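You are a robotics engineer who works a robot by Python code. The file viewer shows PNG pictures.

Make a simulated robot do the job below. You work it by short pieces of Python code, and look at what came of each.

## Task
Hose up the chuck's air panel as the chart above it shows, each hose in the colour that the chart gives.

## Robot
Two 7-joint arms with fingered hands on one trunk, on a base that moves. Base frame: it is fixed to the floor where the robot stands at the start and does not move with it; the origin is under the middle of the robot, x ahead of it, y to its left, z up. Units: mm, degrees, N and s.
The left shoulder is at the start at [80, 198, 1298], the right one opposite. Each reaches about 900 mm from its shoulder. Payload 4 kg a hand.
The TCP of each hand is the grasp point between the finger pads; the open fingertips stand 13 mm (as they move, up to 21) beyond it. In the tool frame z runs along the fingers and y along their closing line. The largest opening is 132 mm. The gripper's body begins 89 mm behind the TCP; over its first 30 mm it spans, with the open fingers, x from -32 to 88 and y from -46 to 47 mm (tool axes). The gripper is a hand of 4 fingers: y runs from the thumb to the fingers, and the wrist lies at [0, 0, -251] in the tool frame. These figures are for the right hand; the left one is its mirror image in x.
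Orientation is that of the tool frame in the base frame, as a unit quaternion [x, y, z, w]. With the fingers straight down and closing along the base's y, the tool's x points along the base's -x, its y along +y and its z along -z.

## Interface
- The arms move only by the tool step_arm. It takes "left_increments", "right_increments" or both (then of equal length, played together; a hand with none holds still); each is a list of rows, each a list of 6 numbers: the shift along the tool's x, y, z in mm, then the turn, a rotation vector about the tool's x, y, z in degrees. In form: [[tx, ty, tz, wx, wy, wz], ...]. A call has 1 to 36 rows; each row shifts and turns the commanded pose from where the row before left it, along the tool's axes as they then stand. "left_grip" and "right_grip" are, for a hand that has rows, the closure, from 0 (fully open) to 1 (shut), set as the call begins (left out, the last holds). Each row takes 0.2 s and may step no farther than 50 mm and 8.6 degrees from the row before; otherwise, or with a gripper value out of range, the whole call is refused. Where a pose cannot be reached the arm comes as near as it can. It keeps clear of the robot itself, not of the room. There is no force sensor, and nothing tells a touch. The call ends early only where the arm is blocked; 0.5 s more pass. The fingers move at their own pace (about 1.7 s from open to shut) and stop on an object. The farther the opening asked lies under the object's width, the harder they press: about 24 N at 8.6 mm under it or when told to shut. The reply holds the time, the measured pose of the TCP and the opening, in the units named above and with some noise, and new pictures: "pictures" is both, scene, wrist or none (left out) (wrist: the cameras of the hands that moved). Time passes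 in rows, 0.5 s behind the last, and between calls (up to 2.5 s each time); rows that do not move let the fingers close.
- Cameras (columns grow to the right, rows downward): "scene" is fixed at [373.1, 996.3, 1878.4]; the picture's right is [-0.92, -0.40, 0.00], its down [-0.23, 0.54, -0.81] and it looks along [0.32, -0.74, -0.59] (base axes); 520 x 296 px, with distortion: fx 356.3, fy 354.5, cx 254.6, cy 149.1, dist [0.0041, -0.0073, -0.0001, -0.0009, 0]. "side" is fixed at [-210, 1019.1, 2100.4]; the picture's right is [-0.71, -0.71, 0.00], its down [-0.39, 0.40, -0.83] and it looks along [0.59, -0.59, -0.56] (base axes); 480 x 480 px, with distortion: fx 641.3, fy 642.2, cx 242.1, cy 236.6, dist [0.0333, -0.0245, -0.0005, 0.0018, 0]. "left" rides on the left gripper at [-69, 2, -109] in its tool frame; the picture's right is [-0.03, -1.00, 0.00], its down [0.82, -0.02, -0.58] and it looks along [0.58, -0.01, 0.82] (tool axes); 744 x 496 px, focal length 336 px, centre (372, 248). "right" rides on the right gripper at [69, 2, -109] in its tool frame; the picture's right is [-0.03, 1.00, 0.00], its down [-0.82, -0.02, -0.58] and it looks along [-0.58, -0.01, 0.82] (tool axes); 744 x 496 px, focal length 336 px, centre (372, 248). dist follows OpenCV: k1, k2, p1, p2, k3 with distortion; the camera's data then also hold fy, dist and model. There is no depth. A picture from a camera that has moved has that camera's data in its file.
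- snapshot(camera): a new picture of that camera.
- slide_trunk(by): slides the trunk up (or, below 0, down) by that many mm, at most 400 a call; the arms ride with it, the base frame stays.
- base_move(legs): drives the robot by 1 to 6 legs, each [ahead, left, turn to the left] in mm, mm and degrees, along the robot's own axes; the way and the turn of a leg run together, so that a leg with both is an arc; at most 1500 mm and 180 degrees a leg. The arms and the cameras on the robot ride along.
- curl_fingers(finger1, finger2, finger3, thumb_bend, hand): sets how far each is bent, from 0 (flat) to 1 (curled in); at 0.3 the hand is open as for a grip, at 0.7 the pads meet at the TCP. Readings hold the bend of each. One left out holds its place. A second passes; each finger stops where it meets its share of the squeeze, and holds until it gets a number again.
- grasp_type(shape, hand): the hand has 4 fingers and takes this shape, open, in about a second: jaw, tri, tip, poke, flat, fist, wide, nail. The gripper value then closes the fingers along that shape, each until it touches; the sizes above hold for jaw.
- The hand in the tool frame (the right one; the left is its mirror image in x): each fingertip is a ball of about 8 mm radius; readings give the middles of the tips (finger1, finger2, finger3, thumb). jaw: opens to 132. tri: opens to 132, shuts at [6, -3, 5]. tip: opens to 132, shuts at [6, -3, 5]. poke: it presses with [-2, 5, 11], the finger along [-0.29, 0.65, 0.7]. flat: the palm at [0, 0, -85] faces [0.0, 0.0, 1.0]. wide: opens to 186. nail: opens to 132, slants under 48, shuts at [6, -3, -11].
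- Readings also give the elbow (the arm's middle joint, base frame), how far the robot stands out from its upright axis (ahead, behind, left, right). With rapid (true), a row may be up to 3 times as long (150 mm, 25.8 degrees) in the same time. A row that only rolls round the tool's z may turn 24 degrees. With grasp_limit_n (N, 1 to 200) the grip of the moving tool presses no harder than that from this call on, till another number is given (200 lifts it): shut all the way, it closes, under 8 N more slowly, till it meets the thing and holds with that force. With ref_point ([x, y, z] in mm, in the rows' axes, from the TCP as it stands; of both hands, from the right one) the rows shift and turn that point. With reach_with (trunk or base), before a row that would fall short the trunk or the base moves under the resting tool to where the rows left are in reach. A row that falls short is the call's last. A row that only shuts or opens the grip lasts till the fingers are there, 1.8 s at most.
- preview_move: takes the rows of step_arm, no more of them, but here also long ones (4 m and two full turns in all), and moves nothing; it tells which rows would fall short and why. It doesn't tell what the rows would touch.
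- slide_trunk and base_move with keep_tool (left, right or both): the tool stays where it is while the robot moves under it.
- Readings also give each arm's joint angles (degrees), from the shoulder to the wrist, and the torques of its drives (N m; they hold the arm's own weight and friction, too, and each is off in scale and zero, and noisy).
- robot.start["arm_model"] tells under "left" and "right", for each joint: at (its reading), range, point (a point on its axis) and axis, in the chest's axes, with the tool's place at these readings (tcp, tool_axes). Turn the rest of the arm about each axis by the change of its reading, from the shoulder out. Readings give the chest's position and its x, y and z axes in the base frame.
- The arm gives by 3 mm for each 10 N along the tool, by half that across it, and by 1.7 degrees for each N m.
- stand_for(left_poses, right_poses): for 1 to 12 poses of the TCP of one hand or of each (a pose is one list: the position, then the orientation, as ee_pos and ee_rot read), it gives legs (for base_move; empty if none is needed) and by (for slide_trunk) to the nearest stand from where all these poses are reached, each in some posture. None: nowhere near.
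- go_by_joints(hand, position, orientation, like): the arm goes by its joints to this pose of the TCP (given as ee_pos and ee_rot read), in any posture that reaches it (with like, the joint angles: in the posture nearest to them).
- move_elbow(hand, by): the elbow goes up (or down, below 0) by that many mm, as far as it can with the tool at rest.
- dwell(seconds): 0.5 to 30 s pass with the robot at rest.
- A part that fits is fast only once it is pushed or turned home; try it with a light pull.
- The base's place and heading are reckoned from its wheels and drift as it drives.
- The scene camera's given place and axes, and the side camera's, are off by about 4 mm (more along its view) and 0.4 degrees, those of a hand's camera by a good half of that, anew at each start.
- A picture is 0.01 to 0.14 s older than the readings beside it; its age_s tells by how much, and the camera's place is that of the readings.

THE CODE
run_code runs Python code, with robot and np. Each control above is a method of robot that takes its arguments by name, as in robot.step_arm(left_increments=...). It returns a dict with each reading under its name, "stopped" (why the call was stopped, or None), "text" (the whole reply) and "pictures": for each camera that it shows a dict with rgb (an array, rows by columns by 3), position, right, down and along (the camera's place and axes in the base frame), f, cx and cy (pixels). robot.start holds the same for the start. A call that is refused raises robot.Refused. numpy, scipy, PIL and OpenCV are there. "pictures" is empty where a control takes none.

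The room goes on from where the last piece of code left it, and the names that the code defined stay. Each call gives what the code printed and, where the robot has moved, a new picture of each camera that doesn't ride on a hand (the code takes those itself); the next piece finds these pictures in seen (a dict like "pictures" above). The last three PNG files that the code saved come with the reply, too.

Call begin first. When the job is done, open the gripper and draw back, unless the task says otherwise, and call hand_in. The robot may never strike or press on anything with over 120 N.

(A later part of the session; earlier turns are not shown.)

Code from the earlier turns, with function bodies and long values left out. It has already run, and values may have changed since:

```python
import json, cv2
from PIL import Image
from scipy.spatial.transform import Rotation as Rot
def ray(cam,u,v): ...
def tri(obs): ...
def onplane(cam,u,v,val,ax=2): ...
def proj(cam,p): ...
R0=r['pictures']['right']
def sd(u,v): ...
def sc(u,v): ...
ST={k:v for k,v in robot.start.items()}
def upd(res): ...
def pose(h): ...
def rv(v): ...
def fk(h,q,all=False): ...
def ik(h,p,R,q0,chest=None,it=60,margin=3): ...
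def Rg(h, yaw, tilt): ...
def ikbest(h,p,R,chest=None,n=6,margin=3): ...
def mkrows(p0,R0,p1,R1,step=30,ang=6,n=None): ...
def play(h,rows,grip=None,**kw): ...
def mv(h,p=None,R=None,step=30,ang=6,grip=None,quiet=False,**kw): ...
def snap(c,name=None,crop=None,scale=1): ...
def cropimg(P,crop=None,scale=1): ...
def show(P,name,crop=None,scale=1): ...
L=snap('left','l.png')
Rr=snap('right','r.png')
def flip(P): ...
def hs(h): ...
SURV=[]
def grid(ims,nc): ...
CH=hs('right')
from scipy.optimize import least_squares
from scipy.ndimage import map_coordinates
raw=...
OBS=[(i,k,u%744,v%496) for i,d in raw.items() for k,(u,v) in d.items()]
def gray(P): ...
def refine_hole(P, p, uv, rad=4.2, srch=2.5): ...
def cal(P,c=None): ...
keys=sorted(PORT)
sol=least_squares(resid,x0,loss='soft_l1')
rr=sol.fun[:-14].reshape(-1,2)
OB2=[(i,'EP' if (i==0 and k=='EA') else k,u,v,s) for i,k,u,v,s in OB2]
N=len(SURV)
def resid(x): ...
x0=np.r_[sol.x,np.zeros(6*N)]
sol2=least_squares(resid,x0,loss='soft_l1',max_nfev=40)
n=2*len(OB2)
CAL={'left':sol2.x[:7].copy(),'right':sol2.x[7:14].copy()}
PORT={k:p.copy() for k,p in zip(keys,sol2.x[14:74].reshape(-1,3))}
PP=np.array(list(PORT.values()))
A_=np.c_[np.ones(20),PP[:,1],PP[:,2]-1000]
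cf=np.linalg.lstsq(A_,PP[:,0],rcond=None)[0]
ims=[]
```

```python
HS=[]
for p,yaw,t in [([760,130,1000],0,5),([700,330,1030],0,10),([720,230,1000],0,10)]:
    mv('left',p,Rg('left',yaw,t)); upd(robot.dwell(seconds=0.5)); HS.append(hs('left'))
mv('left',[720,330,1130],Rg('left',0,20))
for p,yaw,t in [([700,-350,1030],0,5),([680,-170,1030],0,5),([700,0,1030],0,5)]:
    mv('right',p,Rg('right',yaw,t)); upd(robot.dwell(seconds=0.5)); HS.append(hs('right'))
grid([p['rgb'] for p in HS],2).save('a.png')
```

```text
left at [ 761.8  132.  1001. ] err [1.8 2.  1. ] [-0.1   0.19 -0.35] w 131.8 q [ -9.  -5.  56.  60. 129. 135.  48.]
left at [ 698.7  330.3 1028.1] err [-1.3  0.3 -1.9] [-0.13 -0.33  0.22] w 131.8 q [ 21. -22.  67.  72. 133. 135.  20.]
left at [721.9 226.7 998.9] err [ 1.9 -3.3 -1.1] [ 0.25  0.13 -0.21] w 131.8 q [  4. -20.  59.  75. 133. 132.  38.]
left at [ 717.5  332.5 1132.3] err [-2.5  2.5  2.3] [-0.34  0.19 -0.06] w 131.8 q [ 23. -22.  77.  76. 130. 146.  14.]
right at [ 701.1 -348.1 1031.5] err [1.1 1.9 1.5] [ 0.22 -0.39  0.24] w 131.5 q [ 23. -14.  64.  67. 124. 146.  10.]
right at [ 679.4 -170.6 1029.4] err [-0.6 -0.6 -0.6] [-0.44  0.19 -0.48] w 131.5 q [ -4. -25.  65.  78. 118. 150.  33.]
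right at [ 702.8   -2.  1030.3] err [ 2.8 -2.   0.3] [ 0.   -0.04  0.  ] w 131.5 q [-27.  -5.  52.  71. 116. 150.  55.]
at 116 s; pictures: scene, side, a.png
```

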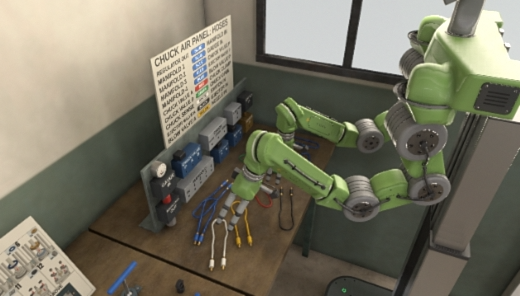

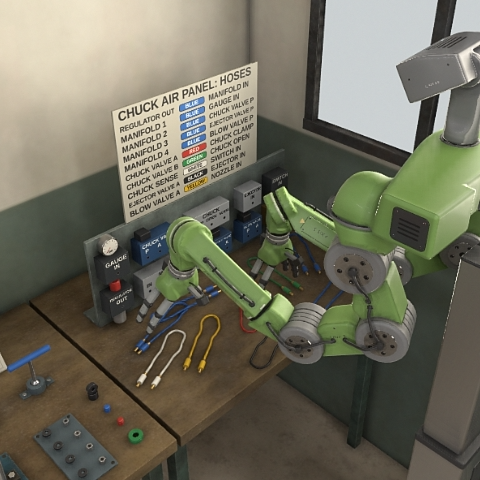

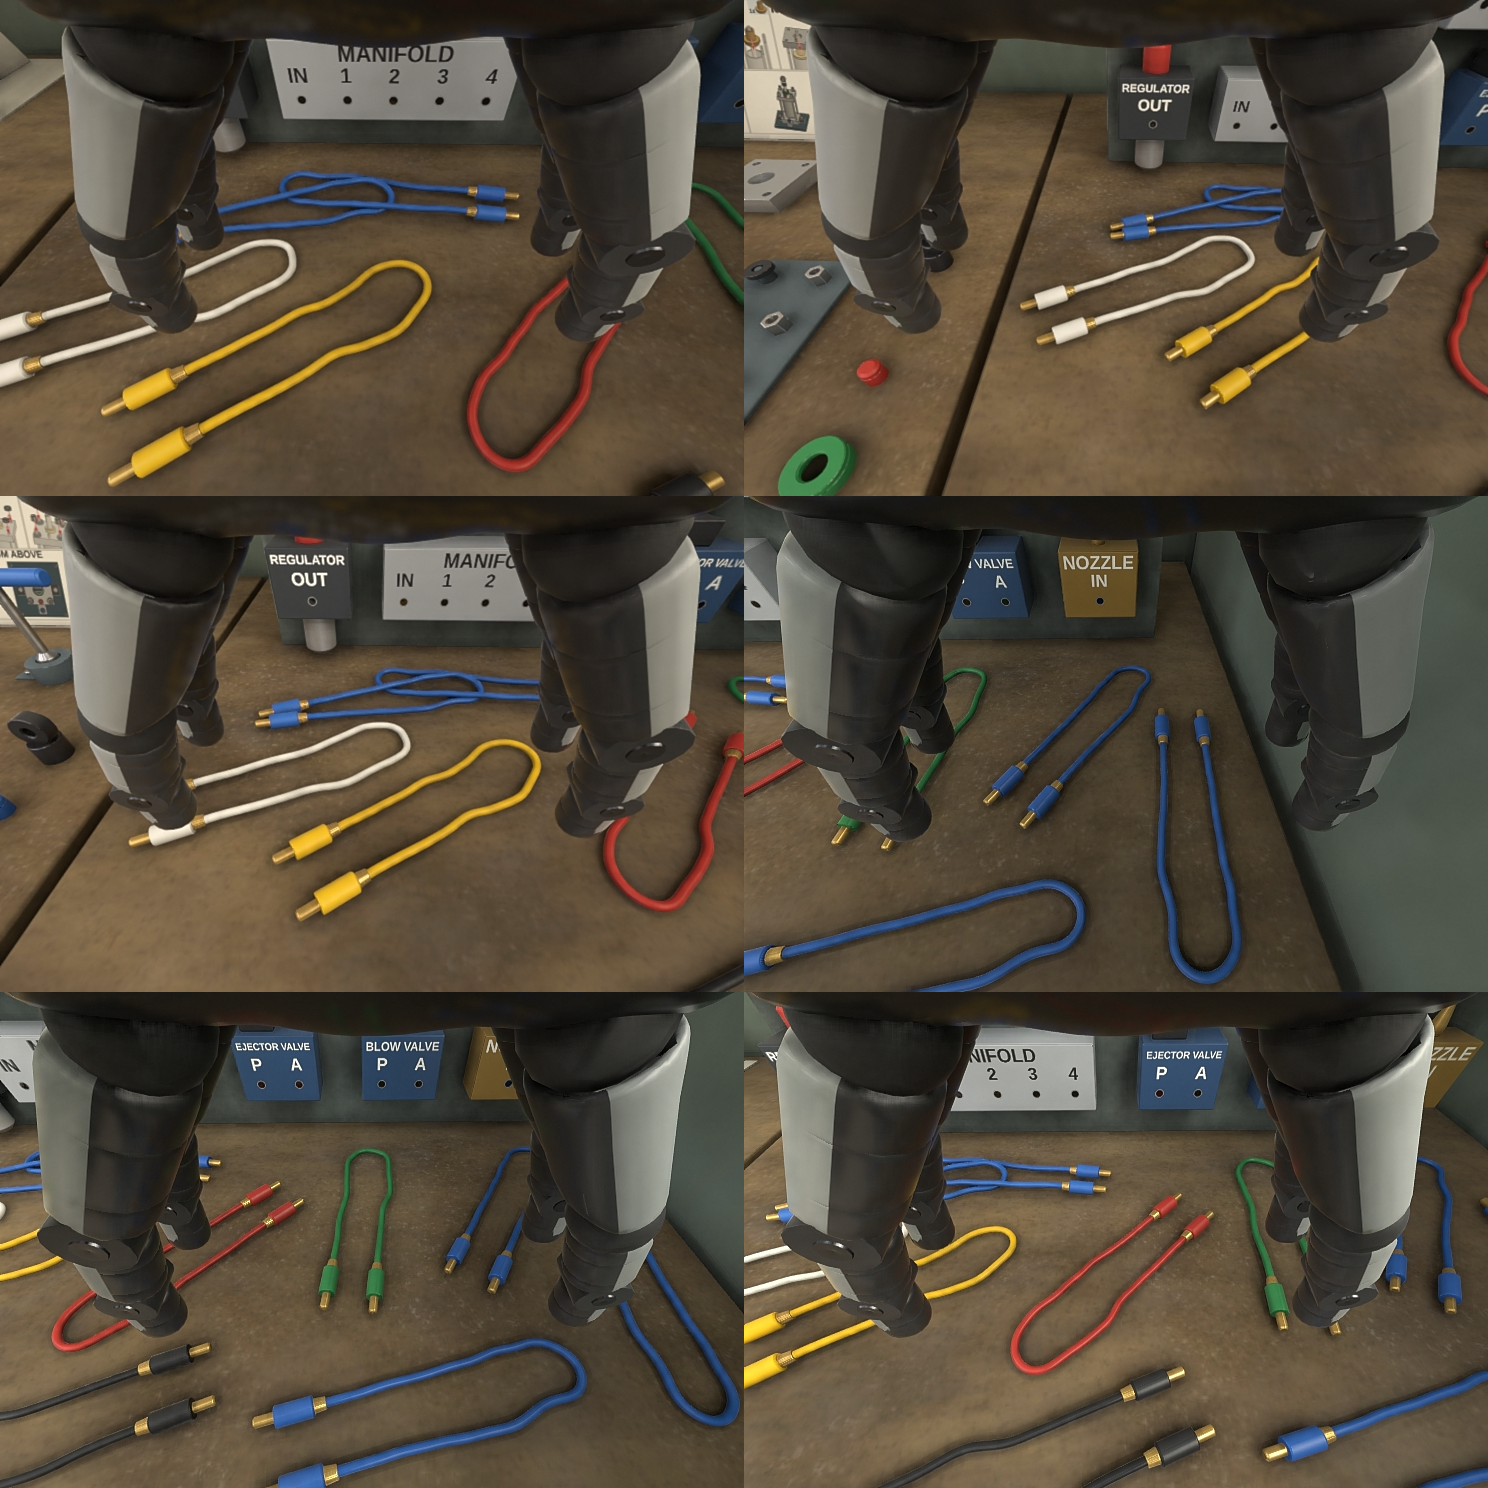

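```python
HC=[cal(P) for P in HS]
def o(i,u,v): return (HC[i],u%744,v%496)
print('yel tip',tri([o(0,104,412),o(1,1167,357),o(2,276,859)]))
print('yel2 tip',tri([o(0,111,483),o(1,1203,405),o(2,299,917)]))
print('yel2 ferr',tri([o(0,199,429),o(1,1253,371),o(2,368,876)]))
print('blk',tri([o(4,209,1348),o(5,1184,1372)]),tri([o(4,214,1400),o(5,1214,1431)]))
print('blue',tri([o(4,254,1422),o(5,1266,1456)]))
def ortho(P,z,x0,x1,y0,y1,s=1.0):
    xs=np.arange(x1,x0,-1/s); ys=np.arange(y1,y0,-1/s); Y,X=np.meshgrid(ys,xs)
    q=np.stack([X,Y,np.full_like(X,z)],-1)-P['position']; d=q@P['along']
    U=(P['cx']+P['f']*(q@P['right'])/d).astype(np.float32); V=(P['cy']+P['f']*(q@P['down'])/d).astype(np.float32)
    U[d<10]=-100
    return cv2.remap(P['rgb'],U,V,cv2.INTER_CUBIC),U,V,d
show(HC[0],'b.png',(90,350,230,496),6)
show(HC[5],'c.png',(350,350,620,490),5)
```

```text
yel tip (array([734.77, 292.9 , 888.05]), [0.44, 0.48, 0.8])
yel2 tip (array([700.2 , 271.51, 887.5 ]), [0.22, 0.68, 0.59])
yel2 ferr (array([725.05, 232.03, 889.23]), [1.21, 0.04, 1.19])
blk (array([705.47, -53.77, 889.92]), [0.08, 0.08]) (array([668.54, -67.  , 890.09]), [0.59, 0.59])
blue (array([654.3 , -96.11, 889.64]), [0.67, 0.67])
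at 116 s; pictures: b.png, c.png
```

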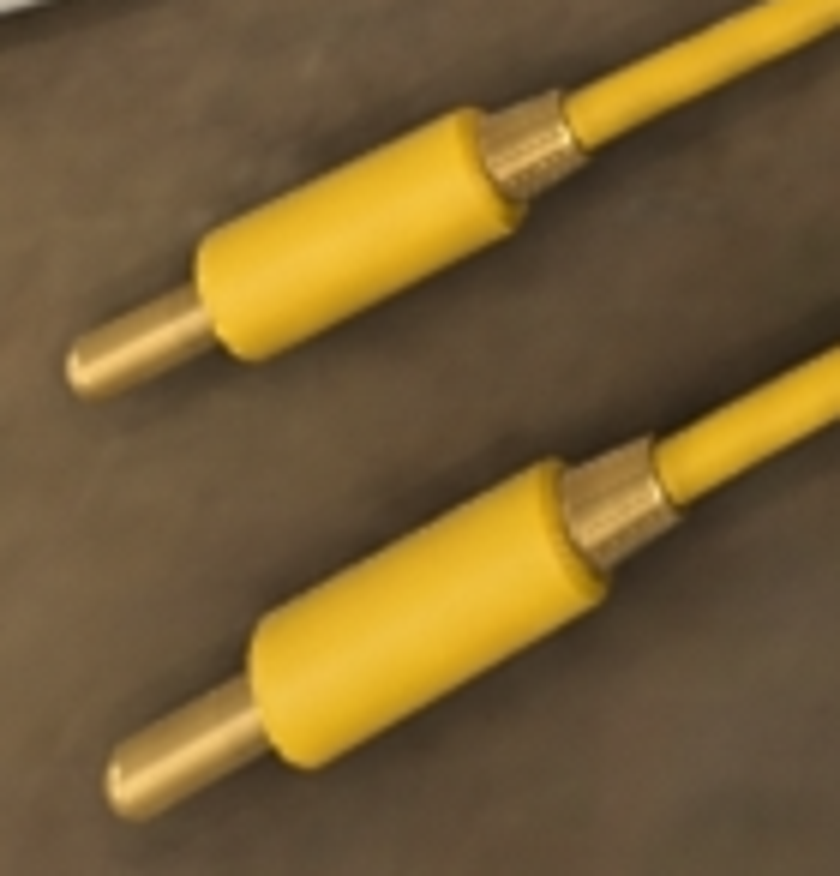

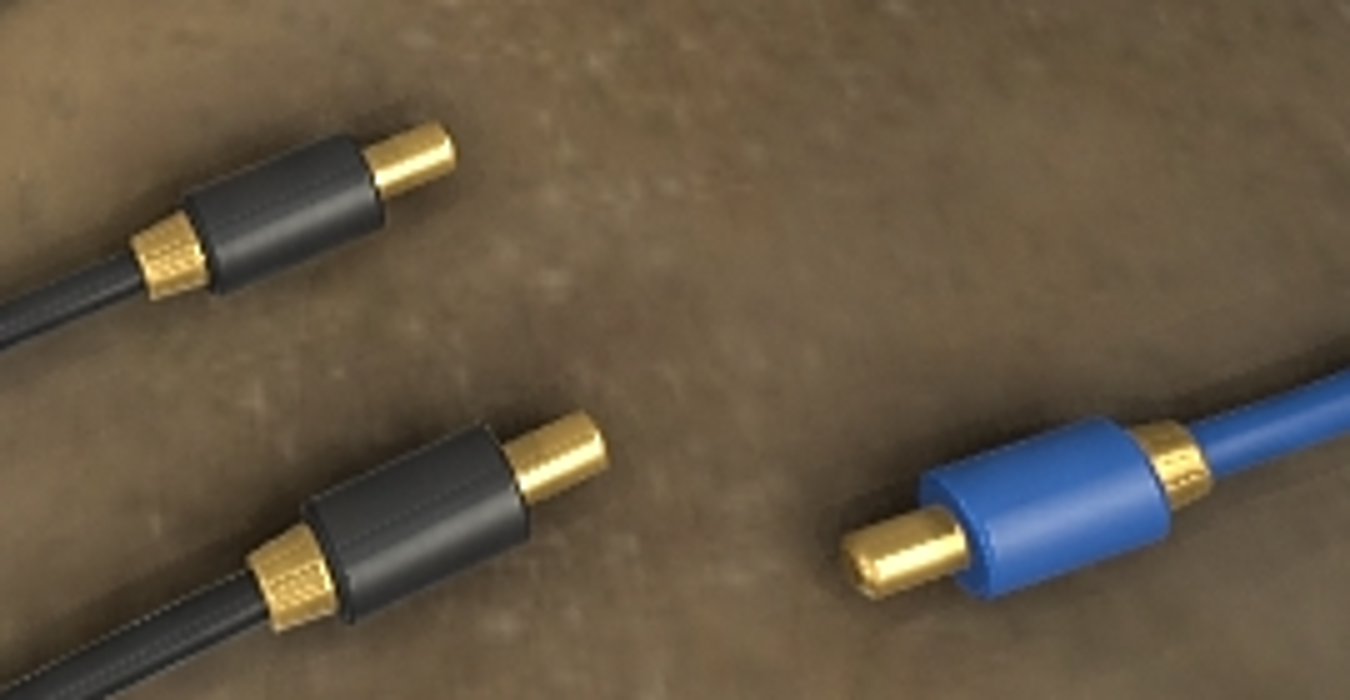

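```python
from PIL import ImageDraw
def fingermask(h):
    m=np.ones((496,744),np.uint8)
    cv2.rectangle(m,(0,0),(744,50),0,-1)
    cv2.fillPoly(m,[np.array([(28,20),(255,20),(225,255),(190,262),(200,320),(170,350),(90,330),(30,245)])],0)
    cv2.fillPoly(m,[np.array([(490,20),(710,20),(700,270),(640,330),(570,348),(545,320),(555,262),(520,255)])],0)
    return m
FM=fingermask('r')
def mosaic(cams,z=887,x0=560,x1=1000,y0=-500,y1=460,s=1.6):
    out=None
    for P in cams:
        im,U,V,d=ortho(P,z,x0,x1,y0,y1,s)
        ok=cv2.remap(FM,U,V,cv2.INTER_NEAREST)>0
        xs=np.arange(x1,x0,-1/s); ys=np.arange(y1,y0,-1/s); Y,X=np.meshgrid(ys,xs)
        dist=np.sqrt((X-P['position'][0])**2+(Y-P['position'][1])**2+(z-P['position'][2])**2)
        w=np.where(ok,(P['position'][2]-z)/dist**2,0)
        if out is None: out=np.zeros_like(im); W=np.zeros_like(w)
        m=w>W; out[m]=im[m]; W[m]=w[m]
    I=Image.fromarray(out); D=ImageDraw.Draw(I)
    for x in range(int(np.ceil(x0/50)*50),int(x1),50): D.line([(0,(x1-x)*s),(12,(x1-x)*s)],fill='white'); D.text((14,(x1-x)*s-5),str(x),fill='white')
    for y in range(int(np.ceil(y0/50)*50),int(y1),50): D.line([((y1-y)*s,0),((y1-y)*s,12)],fill='white'); D.text(((y1-y)*s-8,14),str(y),fill='white')
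    for x in range(int(np.ceil(x0/50)*50),int(x1),50):
        for y in range(int(np.ceil(y0/50)*50),int(y1),50): D.ellipse([(y1-y)*s-1,(x1-x)*s-1,(y1-y)*s+1,(x1-x)*s+1],fill='white')
    return I
L0=flip(L);L0['hand']='left';R1=flip(Rr);R1['hand']='right';R0f=flip(R0);R0f['hand']='right'
mosaic(HC+[cal(P) for P in SURV]+[cal(L0),cal(R1),cal(R0f)]).save('a.png')
Image.fromarray(np.vstack([ortho(HC[5],888.5,640,720,-160,0,8)[0],ortho(HC[0],888.5,690,770,170,330,8)[0]])).save('b.png')
```

```text
at 116 s; pictures: a.png, b.png
```

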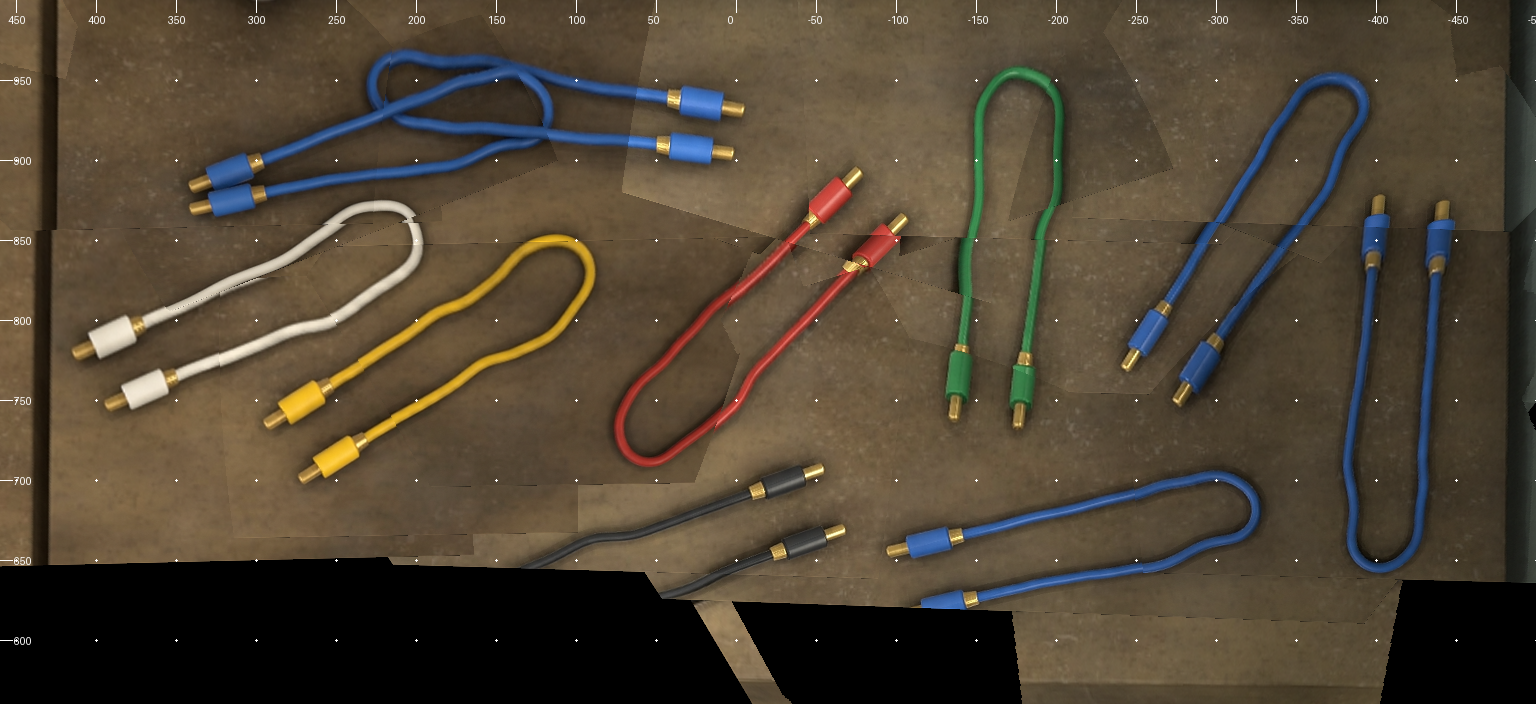

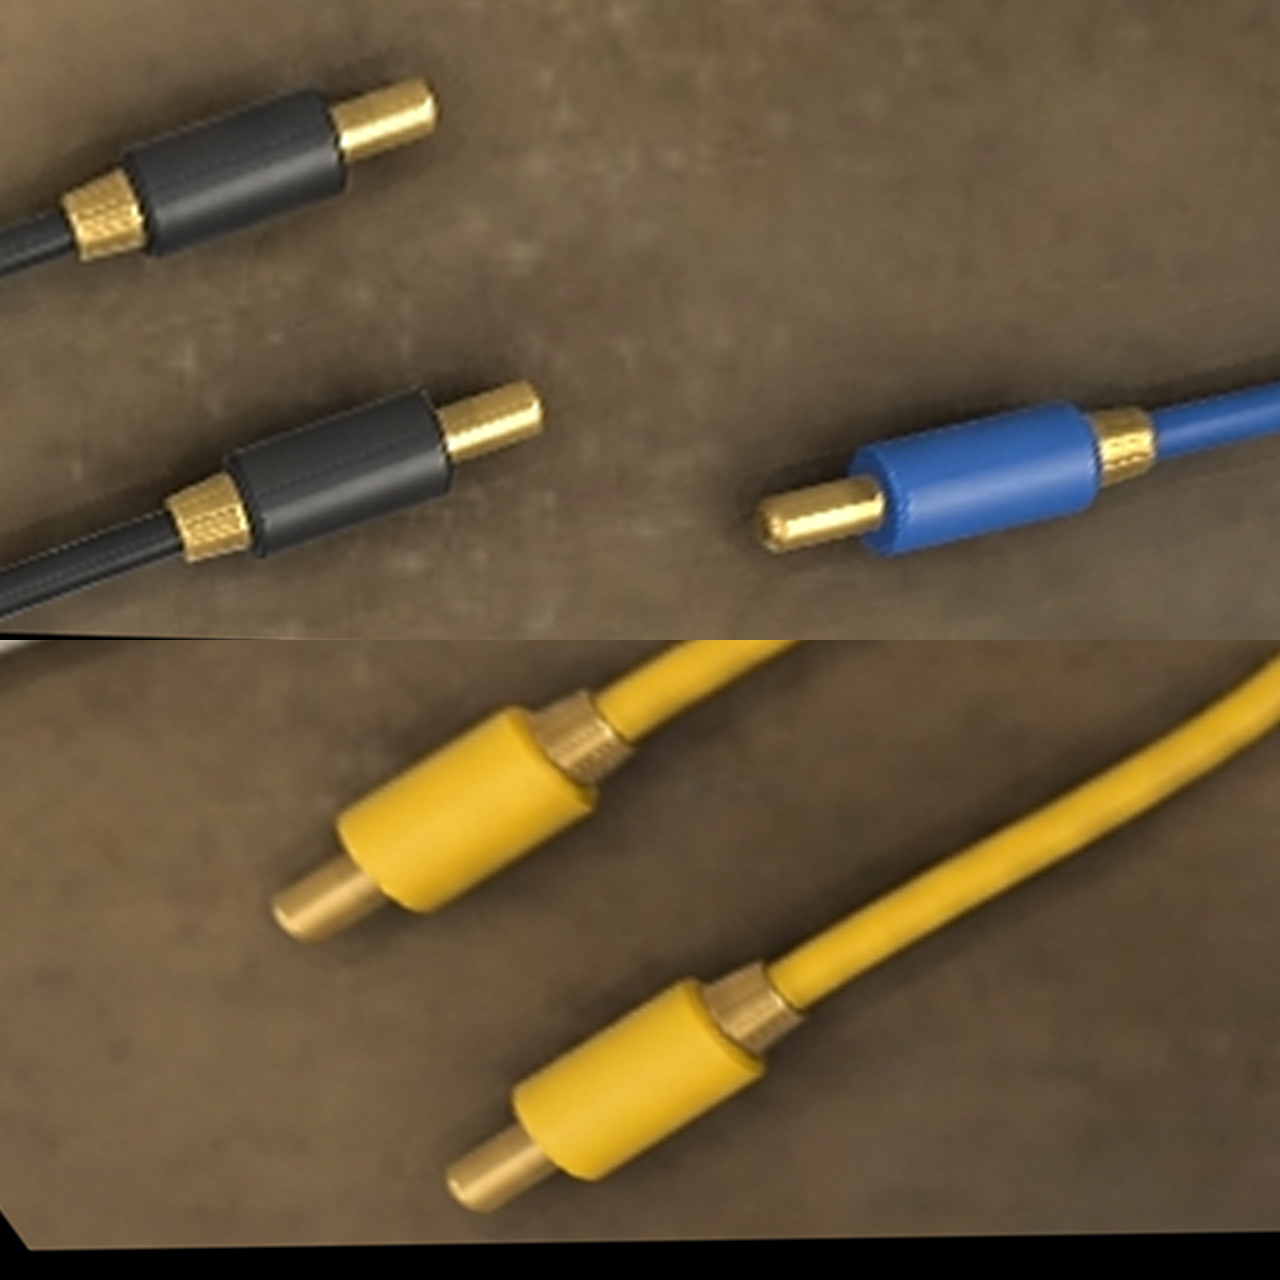

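```python
mv('right',[820,-40,1050],Rg('right',45,0),grip=0.8)
mv('left',[690,110,1140],Rg('left',-45,55))
upd(robot.dwell(seconds=0.5))
P=cal(hs('left')); p,R=pose('right')
# orthographic cut through the right hand's x-z plane
s=3; xs=np.arange(-110,130,1/s); zs=np.arange(-300,30,1/s); X,Z=np.meshgrid(xs,zs)
q=p+X[...,None]*R[:,0]+Z[...,None]*R[:,2]-P['position']; d=q@P['along']
im=cv2.remap(P['rgb'],(P['cx']+P['f']*(q@P['right'])/d).astype(np.float32),(P['cy']+P['f']*(q@P['down'])/d).astype(np.float32),cv2.INTER_CUBIC)
I=Image.fromarray(im); D=ImageDraw.Draw(I)
for x in range(-100,130,20):
    D.text(((x+110)*s-8,2),str(x),fill='red')
    for z in range(-300,30,20): D.ellipse([(x+110)*s-1,(z+300)*s-1,(x+110)*s+1,(z+300)*s+1],fill='red')
for z in range(-280,30,20): D.text((2,(z+300)*s-5),str(z),fill='red')
I.save('a.png'); show(P,'b.png')
show(cal(SURV[12]),'c.png',(180,300,400,420),5)
```

```text
right at [ 818.   -37.5 1049.6] err [-2.   2.5 -0.4] [0.06 0.15 0.03] w 26.7 q [-17.  22.  45.  41. 126. 140.   8.]
left at [ 699.   173.4 1137.4] err [ 9.  63.4 -2.6] [ 4.23  9.65 12.21] w 131.8 q [ 17. -21.  44. 119. 165. 136.  12.]
at 121 s; pictures: scene, side, a.png, b.png, c.png
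```

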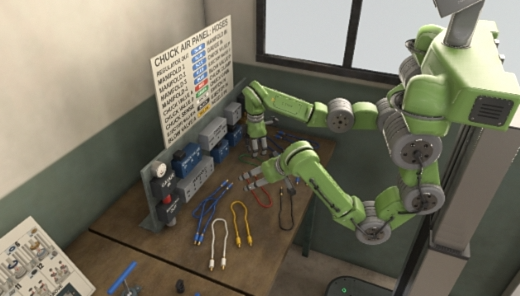

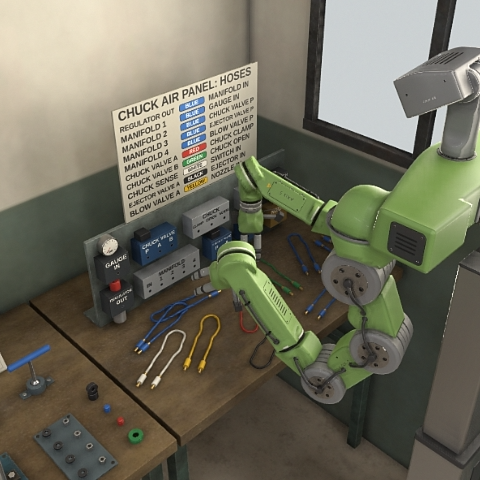

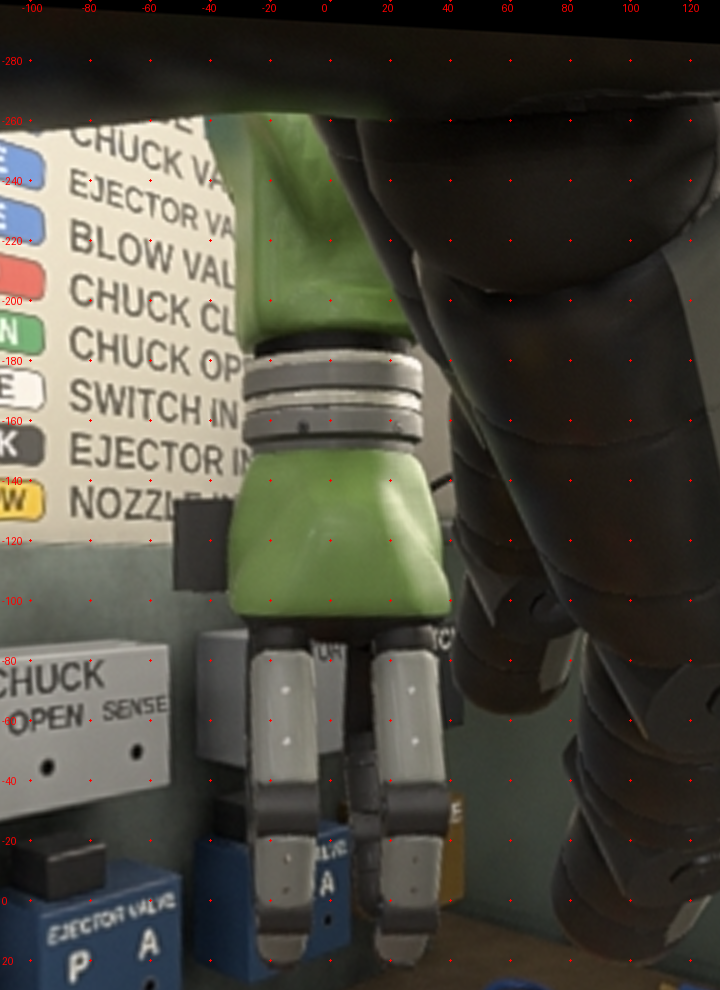

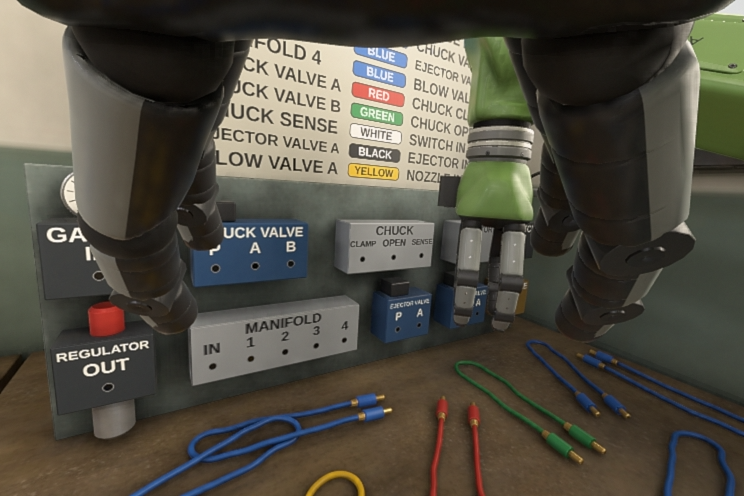

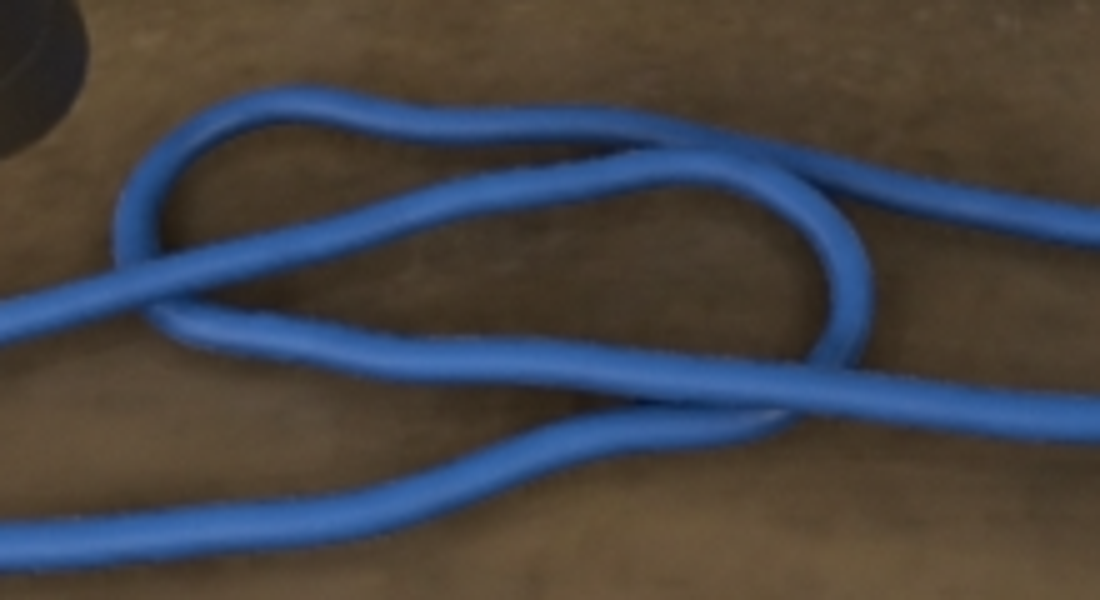

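```python
from scipy.spatial import ConvexHull
DIM=dict(rn=4.0,ln=14.0,rb=7.0,lb=26.0,lf=8.0,rf0=5.6,rf1=4.2)
def parts(D=None):
    D=D or DIM; a=D['ln']; b=a+D['lb']
    return [[(0,D['rn']-1),(0.3,D['rn']-0.3),(1,D['rn']),(a,D['rn'])],[(a,D['rb']-0.6),(a+0.6,D['rb']),(b-0.6,D['rb']),(b,D['rb']-0.6)],[(b,D['rf0']),(b+D['lf'],D['rf1'])]]
def adir(yaw,pit): y,p=np.radians([yaw,pit]); return np.array([np.cos(y)*np.cos(p),np.sin(y)*np.cos(p),np.sin(p)])
def pframe(x):
    a=adir(x[3],x[4]); b=np.cross([0,0,1],a); b/=np.linalg.norm(b); return np.array([a,b,np.cross(a,b)]).T
def projn(P,pts):
    q=np.atleast_2d(pts)-P['position']; d=q@P['along']
    return np.c_[P['cx']+P['f']*(q@P['right'])/d,P['cy']+P['f']*(q@P['down'])/d]
def outline(P,x,D=None,sp=1.5):
    F=pframe(x); th=np.linspace(0,2*np.pi,48,endpoint=False); H=[]
    for pr in parts(D):
        loc=np.vstack([np.c_[np.full(48,-s),r*np.cos(th),r*np.sin(th)] for s,r in pr]); uv=projn(P,x[:3]+loc@F.T); H.append((loc,uv,ConvexHull(uv)))
    sc_=-(P['position']-x[:3])@F[:,0]; D=D or DIM
    rng_=[(0,D['ln']),(D['ln'],D['ln']+D['lb']),(D['ln']+D['lb'],60)]
    near=[max(a-sc_,sc_-b,0) for a,b in rng_]
    L_=[];N_=[];K_=[]
    for k,(loc,uv,h) in enumerate(H):
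        vs=h.vertices; seg=np.linalg.norm(uv[np.roll(vs,-1)]-uv[vs],axis=1); cum=np.r_[0,np.cumsum(seg)]
        t=np.arange(0,cum[-1],sp); j=np.searchsorted(cum,t,'right')-1; fr=((t-cum[j])/seg[j])[:,None]; a=vs[j]; b=np.roll(vs,-1)[j]
        l=loc[a]*(1-fr)+loc[b]*fr; e=(uv[b]-uv[a])/seg[j][:,None]; n=np.c_[e[:,1],-e[:,0]]; u=projn(P,x[:3]+l@F.T); ok=np.ones(len(u),bool)
        for m,(l2,uv2,h2) in enumerate(H):
            if m==k: continue
            ins=(u@h2.equations[:,:2].T+h2.equations[:,2]).max(1)<0.7
            if near[m]<near[k] or k!=1: ok&=~ins
        if k==2: ok&=~((l[:,0]<-(rng_[2][0]+D['lf']-0.5)))
        L_.append(l[ok]);N_.append(n[ok]);K_.append(np.full(ok.sum(),k))
    return np.vstack(L_),np.vstack(N_),np.concatenate(K_)
def lab(P):
    if 'lab' not in P:
        a=cv2.cvtColor(P['rgb'].astype(np.float32)/255,cv2.COLOR_RGB2Lab); a[...,0]*=0.8; P['lab']=cv2.GaussianBlur(a,(0,0),0.6)
    return P['lab']
def edges(P,u,n,rad):
    t=np.arange(-rad-0.75,rad+0.76,0.25); X=(u[:,0,None]+n[:,0,None]*t).astype(np.float32); Y=(u[:,1,None]+n[:,1,None]*t).astype(np.float32)
    A=lab(P); v=0
    for o_ in (-0.8,0,0.8): v=v+cv2.remap(A,X-np.float32(o_)*n[:,1,None].astype(np.float32),Y+np.float32(o_)*n[:,0,None].astype(np.float32),cv2.INTER_CUBIC)/3
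    g=np.linalg.norm(v[:,6:]-v[:,:-6],axis=2); tt=t[3:-3]; gw=g*np.exp(-0.5*(tt/(rad*0.9))**2); j=gw.argmax(1)
    return tt[j],g[np.arange(len(j)),j]
def fitplug(cams,x0,sig=(5,5,5,10,10),D=None,rads=(6,4,3,2,1.5,1.5),keep=None,kw=(1,1,0.4)):
    x0=np.array(x0,float); x=x0.copy(); sig=np.array(sig,float)
    for rad in rads:
        dat=[]
        for ci,P in enumerate(cams):
            l,n,k=outline(P,x,D); u=projn(P,x[:3]+l@pframe(x).T); ok=(u[:,0]>3)&(u[:,0]<740)&(u[:,1]>3)&(u[:,1]<492)
            if keep is not None: ok&=keep(ci,P,l,u)
            l,n,k,u=l[ok],n[ok],k[ok],u[ok]
            if len(l)==0: continue
            t,g=edges(P,u,n,rad); dat.append((P,l,n,u+n*t[:,None],np.clip(g/12,0,1)*np.array(kw)[k]))
        def res_(x):
            F=pframe(x); r=[(((projn(P,x[:3]+l@F.T)-e)*n).sum(1)) for P,l,n,e,w in dat]; return np.concatenate(r)
        w0=np.concatenate([d[4] for d in dat])
        for _ in range(4):
            r=res_(x); J=np.array([(res_(x+np.eye(5)[i]*0.02)-r)/0.02 for i in range(5)]).T
            w=w0/(1+(r/(0.3*rad))**2)/4
            x=x-np.linalg.solve(J.T@(J*w[:,None])+np.diag(1/sig**2),J.T@(w*r)+(x-x0)/sig**2)
    r=res_(x); return x,float((w0*(np.abs(r)<0.6)).sum()/len(r))
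def overlay(P,x,half=45,s=5,ports=(),D=None,ctr=None):
    F=pframe(x); c=proj(P,x[:3]-F[:,0]*16) if ctr is None else proj(P,ctr); u0,v0=int(c[0]-half),int(c[1]-half)
    I=cropimg(P,(u0,v0,u0+2*half,v0+2*half),s); Dw=ImageDraw.Draw(I)
    l,n,k=outline(P,x,D,sp=2.5)
    for u,v in (projn(P,x[:3]+l@F.T)-[u0,v0]+0.5)*s: Dw.rectangle([u-1,v-1,u,v],fill=(255,0,255))
    for p in ports:
        th=np.linspace(0,2*np.pi,16,endpoint=False)
        for u,v in (projn(P,p+4.5*np.c_[0*th,np.cos(th),np.sin(th)])-[u0,v0]+0.5)*s: Dw.rectangle([u-1,v-1,u,v],fill=(0,255,255))
    return I
ims=[]
for cams,x0 in [([HC[4],HC[5]],[707,-55,888.5,-70,0]),([HC[4],HC[5]],[669,-68,888.5,-70,0]),([HC[4],HC[5]],[655,-95,888.5,103,0]),([HC[0],HC[1],HC[2]],[700,272,888.5,122,0])]:
    x,q=fitplug(cams,x0); print(x,q); ims+= [overlay(cams[-1],x,45,4),overlay(cams[0],x,45,4)]
grid(ims,4).save('a.png')
```

```text
[708.   -53.83 887.28 -69.95  -0.88] 0.5262240194151754
[670.13 -66.93 887.21 -70.21  -2.19] 0.4871745619328569
[654.2  -95.07 890.59 103.23   3.18] 0.7216536356288878
[701.11 273.15 885.63 121.69  -3.3 ] 0.7165278117650792
at 121 s; pictures: a.png
```

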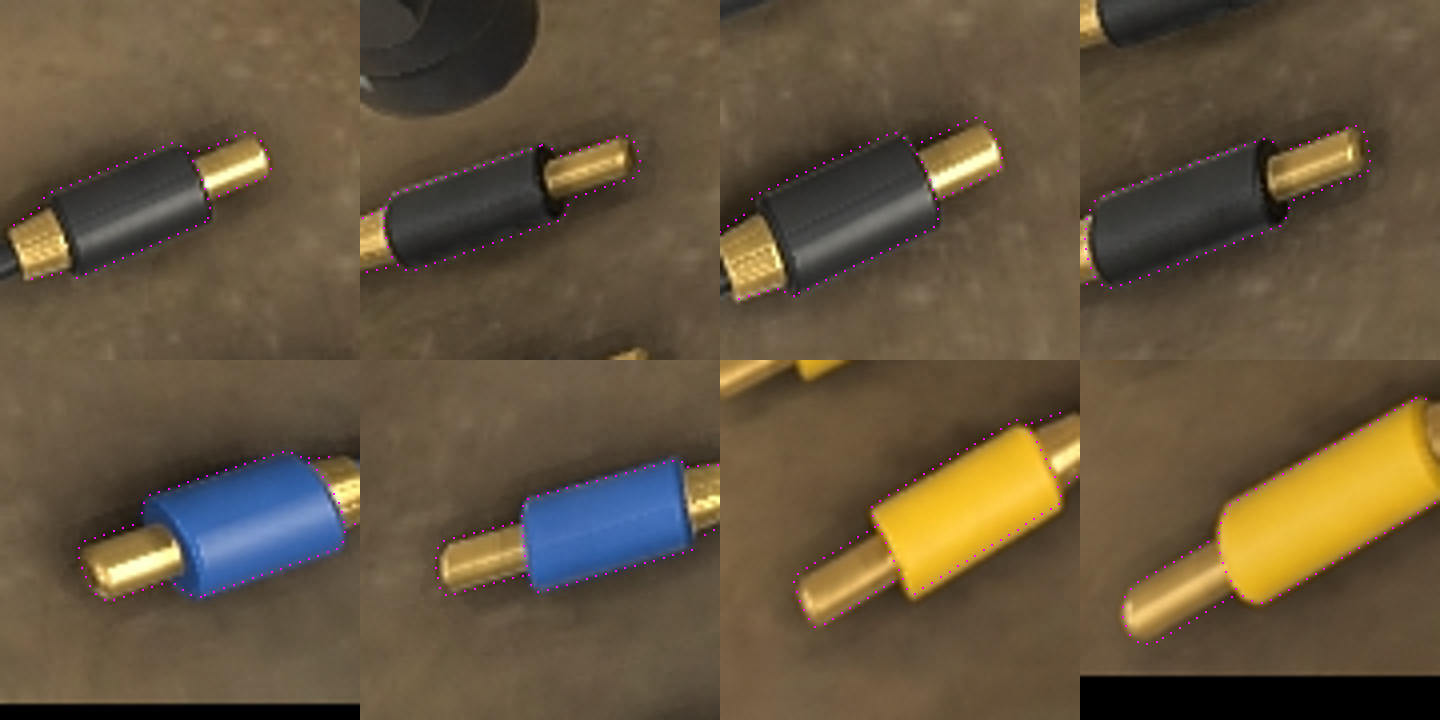

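```python
CMD={h:pose(h) for h in ('left','right')}
def play(h,rows,grip=None,**kw):
    res=None
    for i in range(0,len(rows),36):
        a={h+'_increments':rows[i:i+36]}
        if grip is not None: a[h+'_grip']=float(grip)
        res=upd(robot.step_arm(**a,**kw))
        p,R=CMD[h]
        for r_ in rows[i:i+36]: p=p+R@np.array(r_[:3],float); R=R@rv(np.array(r_[3:],float))
        CMD[h]=(p,R)
        odd=[l for l in res['text'].split('\n') if ': ' not in l[:34] or 'reach' in l or 'block' in l]
        if odd: print('NOTE',odd)
        if res.get('stopped') or any('out of reach' in l for l in odd):
            CMD[h]=pose(h); res['short']=True; break
    return res
def mv(h,p=None,R=None,step=30,ang=6,grip=None,quiet=True,n=None,strict=True,**kw):
    p0,R0=CMD[h]; p=p0 if p is None else np.array(p,float); R=R0 if R is None else R
    res=play(h,mkrows(p0,R0,p,R,step,ang,n),grip,**kw)
    p1,R1=pose(h); e=p1-p; ea=Rot.from_matrix(R1@R.T).as_rotvec(degrees=True)
    if not quiet or np.linalg.norm(e)>3.5 or np.linalg.norm(ea)>2: print(h,'at',p1,'err',e,ea,'w',ST[h+'_width'],'q',np.round(ST[h+'_joint angles']))
    if res.get('short') and strict: raise RuntimeError('fell short')
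    return res
def dwell(s=0.5): return upd(robot.dwell(seconds=s))
def locate(P,names=None,srch=4,verbose=False):
    # shift of the camera that makes the seen ports agree with the map
    obs=[]
    for k,p in PORT.items():
        if names is not None and k not in names: continue
        if (p-P['position'])@P['along']<50: continue
        uv=proj(P,p)
        if not(12<uv[0]<732 and 55<uv[1]<484): continue
        b,s=refine_hole(P,p,uv,srch=srch)
        if s>22 and np.abs(b-uv).max()<srch: obs.append((k,b,s))
    if verbose: print([(k,np.round(b-proj(P,PORT[k]),1),round(s)) for k,b,s in obs])
    c=np.zeros(7)
    if obs:
        f=lambda c: np.r_[np.ravel([(proj(cal(P,np.r_[c,0]),PORT[k])-b)/0.15 for k,b,s in obs]),c/np.array([.7,.7,.7,.1,.1,.1])]
        c[:6]=least_squares(f,np.zeros(6),loss='soft_l1').x
    Q=cal(P,c); Q['shift']=Q['position']-P['position']; Q['nports']=len(obs); return Q
mv('left',[720,330,1130],Rg('left',0,20),quiet=False)
upd(robot.grasp_type(shape='jaw',hand='right'))
mv('right',[900,-100,990],Rg('right',0,15),quiet=False)
for d in [(0,0,0),(0,0,0),(0,.5,0),(0,.5,0),(0,.5,0),(0,.5,0),(0,-.5,0),(0,-.5,0),(0,-.5,0),(0,-.5,0),(0,0,.5),(0,0,.5),(0,0,.5),(0,0,-.5),(0,0,-.5),(0,0,-.5),(5,0,0),(5,0,0),(5,0,0),(-15,0,0)]:
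    mv('right',CMD['right'][0]+d); P=locate(cal(hs('right')))
    print('cmd',CMD['right'][0],'read',pose('right')[0],'cam',P['position'],'shift',P['shift'],P['nports'])
```

```text
NOTE ["left joints allow a turn about the tool's z of: [190.0, -170.0]"]
left at [ 718.   330.5 1132.4] err [-2.   0.5  2.4] [-0.06 -0.28  0.34] w 131.8 q [ 22. -18.  70.  82. 124. 153.   8.]
NOTE ["right joints allow a turn about the tool's z of: [110.0, -240.0]"]
right at [ 902.  -101.6  986. ] err [ 2.  -1.6 -4. ] [ 0.01 -0.06 -0.11] w 131.5 q [-10.  28.  23.  55. 142. 109.  65.]
NOTE ["right joints allow a turn about the tool's z of: [110.0, -240.0]"]
right at [ 902.  -101.4  986.1] err [ 2.  -1.4 -3.9] [ 0.   -0.06  0.  ] w 131.5 q [-10.  28.  23.  55. 142. 109.  65.]
cmd [ 900. -100.  990.] read [ 902.  -101.4  986.1] cam [ 805.49  -99.99 1074.84] shift [-0.32 -0.3   0.39] 4
NOTE ["right joints allow a turn about the tool's z of: [110.0, -240.0]"]
right at [ 902.  -101.5  985.9] err [ 2.  -1.5 -4.1] [ 0.   -0.06  0.  ] w 131.5 q [-10.  28.  23.  55. 142. 109.  65.]
cmd [ 900. -100.  990.] read [ 902.  -101.5  985.9] cam [ 805.55 -100.06 1074.79] shift [-0.36 -0.36  0.44] 4
NOTE ["right joints allow a turn about the tool's z of: [110.0, -240.0]"]
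cmd [900.  -99.5 990. ] read [ 900.5 -101.7  988.5] cam [ 804.52  -99.35 1075.26] shift [-0.39  1.04  0.31] 4
NOTE ["right joints allow a turn about the tool's z of: [110.0, -240.0]"]
cmd [900. -99. 990.] read [ 900.6 -101.4  988.6] cam [ 804.78  -99.07 1075.41] shift [-0.33  1.03  0.26] 4
NOTE ["right joints allow a turn about the tool's z of: [110.0, -240.0]"]
cmd [900.  -98.5 990. ] read [ 900.7 -101.3  988.6] cam [ 804.89  -98.94 1075.46] shift [-0.33  1.06  0.21] 4
NOTE ["right joints allow a turn about the tool's z of: [110.0, -240.0]"]
right at [ 900.1 -100.9  987.9] err [ 0.1 -2.9 -2.1] [ 0.   -0.06  0.  ] w 131.5 q [-10.  27.  23.  55. 142. 109.  65.]
cmd [900. -98. 990.] read [ 900.1 -100.9  987.9] cam [ 804.97  -98.72 1075.18] shift [-0.24  1.17  0.83] 3
NOTE ["right joints allow a turn about the tool's z of: [110.0, -240.0]"]
cmd [900.  -98.5 990. ] read [ 900.1 -100.9  988. ] cam [ 804.95  -98.67 1075.27] shift [-0.26  1.33  0.82] 3
NOTE ["right joints allow a turn about the tool's z of: [110.0, -240.0]"]
cmd [900. -99. 990.] read [ 900.1 -100.9  988. ] cam [ 804.95  -98.67 1075.27] shift [-0.26  1.33  0.82] 3
NOTE ["right joints allow a turn about the tool's z of: [110.0, -240.0]"]
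right at [ 900.1 -101.9  986.1] err [ 0.1 -2.4 -3.9] [-0.01 -0.17  0.11] w 131.5 q [-10.  27.  23.  55. 142. 109.  65.]
cmd [900.  -99.5 990. ] read [ 900.1 -101.9  986.1] cam [ 804.83  -99.61 1075.6 ] shift [ 0.01 -0.12  0.25] 4
NOTE ["right joints allow a turn about the tool's z of: [110.0, -240.0]"]
right at [ 900. -102.  986.] err [-0. -2. -4.] [ 0.   -0.17  0.  ] w 131.5 q [-10.  27.  23.  55. 142. 109.  65.]
cmd [ 900. -100.  990.] read [ 900. -102.  986.] cam [ 804.73  -99.77 1075.66] shift [ 0.02 -0.17  0.41] 4
NOTE ["right joints allow a turn about the tool's z of: [110.0, -240.0]"]
cmd [ 900.  -100.   990.5] read [ 899.8 -101.6  989.4] cam [ 804.85 -100.79 1076.98] shift [-0.36 -0.19 -0.67] 5
NOTE ["right joints allow a turn about the tool's z of: [110.0, -240.0]"]
cmd [ 900. -100.  991.] read [ 900.  -101.6  989.4] cam [ 804.99 -100.81 1077.02] shift [-0.42 -0.31 -0.73] 5
NOTE ["right joints allow a turn about the tool's z of: [110.0, -240.0]"]
cmd [ 900.  -100.   991.5] read [ 900.  -101.6  989.4] cam [ 805.04 -100.69 1077.05] shift [-0.47 -0.29 -0.6 ] 5
NOTE ["right joints allow a turn about the tool's z of: [110.0, -240.0]"]
cmd [ 900. -100.  991.] read [ 899.9 -101.6  989.4] cam [ 805.   -100.77 1077.12] shift [-0.42 -0.28 -0.63] 5
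NOTE ["right joints allow a turn about the tool's z of: [110.0, -240.0]"]
cmd [ 900.  -100.   990.5] read [ 900.  -101.6  989.4] cam [ 805.03 -100.71 1077.07] shift [-0.38 -0.31 -0.68] 5
NOTE ["right joints allow a turn about the tool's z of: [110.0, -240.0]"]
cmd [ 900. -100.  990.] read [ 900.9 -100.9  989.1] cam [ 805.27 -100.53 1076.24] shift [-0.04 -0.13  0.19] 4
NOTE ["right joints allow a turn about the tool's z of: [110.0, -240.0]"]
cmd [ 905. -100.  990.] read [ 906.2 -102.   988.6] cam [ 809.48 -100.88 1076.3 ] shift [-0.53 -0.58  0.05] 3
NOTE ["right joints allow a turn about the tool's z of: [110.0, -240.0]"]
cmd [ 910. -100.  990.] read [ 910.3 -101.1  987.7] cam [ 814.99 -100.87 1076.15] shift [-0.53 -0.47  0.3 ] 3
NOTE ["right joints allow a turn about the tool's z of: [100.0, -240.0]"]
cmd [ 915. -100.  990.] read [ 915.  -103.1  989.3] cam [ 819.42 -101.31 1075.37] shift [ 0.3  -0.72 -0.58] 3
NOTE ["right joints allow a turn about the tool's z of: [110.0, -240.0]"]
right at [ 898.5 -103.4  989.5] err [-1.5 -3.4 -0.5] [-0.01 -0.17  0.11] w 131.5 q [-10.  27.  23.  55. 142. 110.  64.]
cmd [ 900. -100.  990.] read [ 898.5 -103.4  989.5] cam [ 803.53 -100.91 1076.08] shift [ 0.11 -0.72 -0.07] 4
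at 135 s; pictures: scene, side
```

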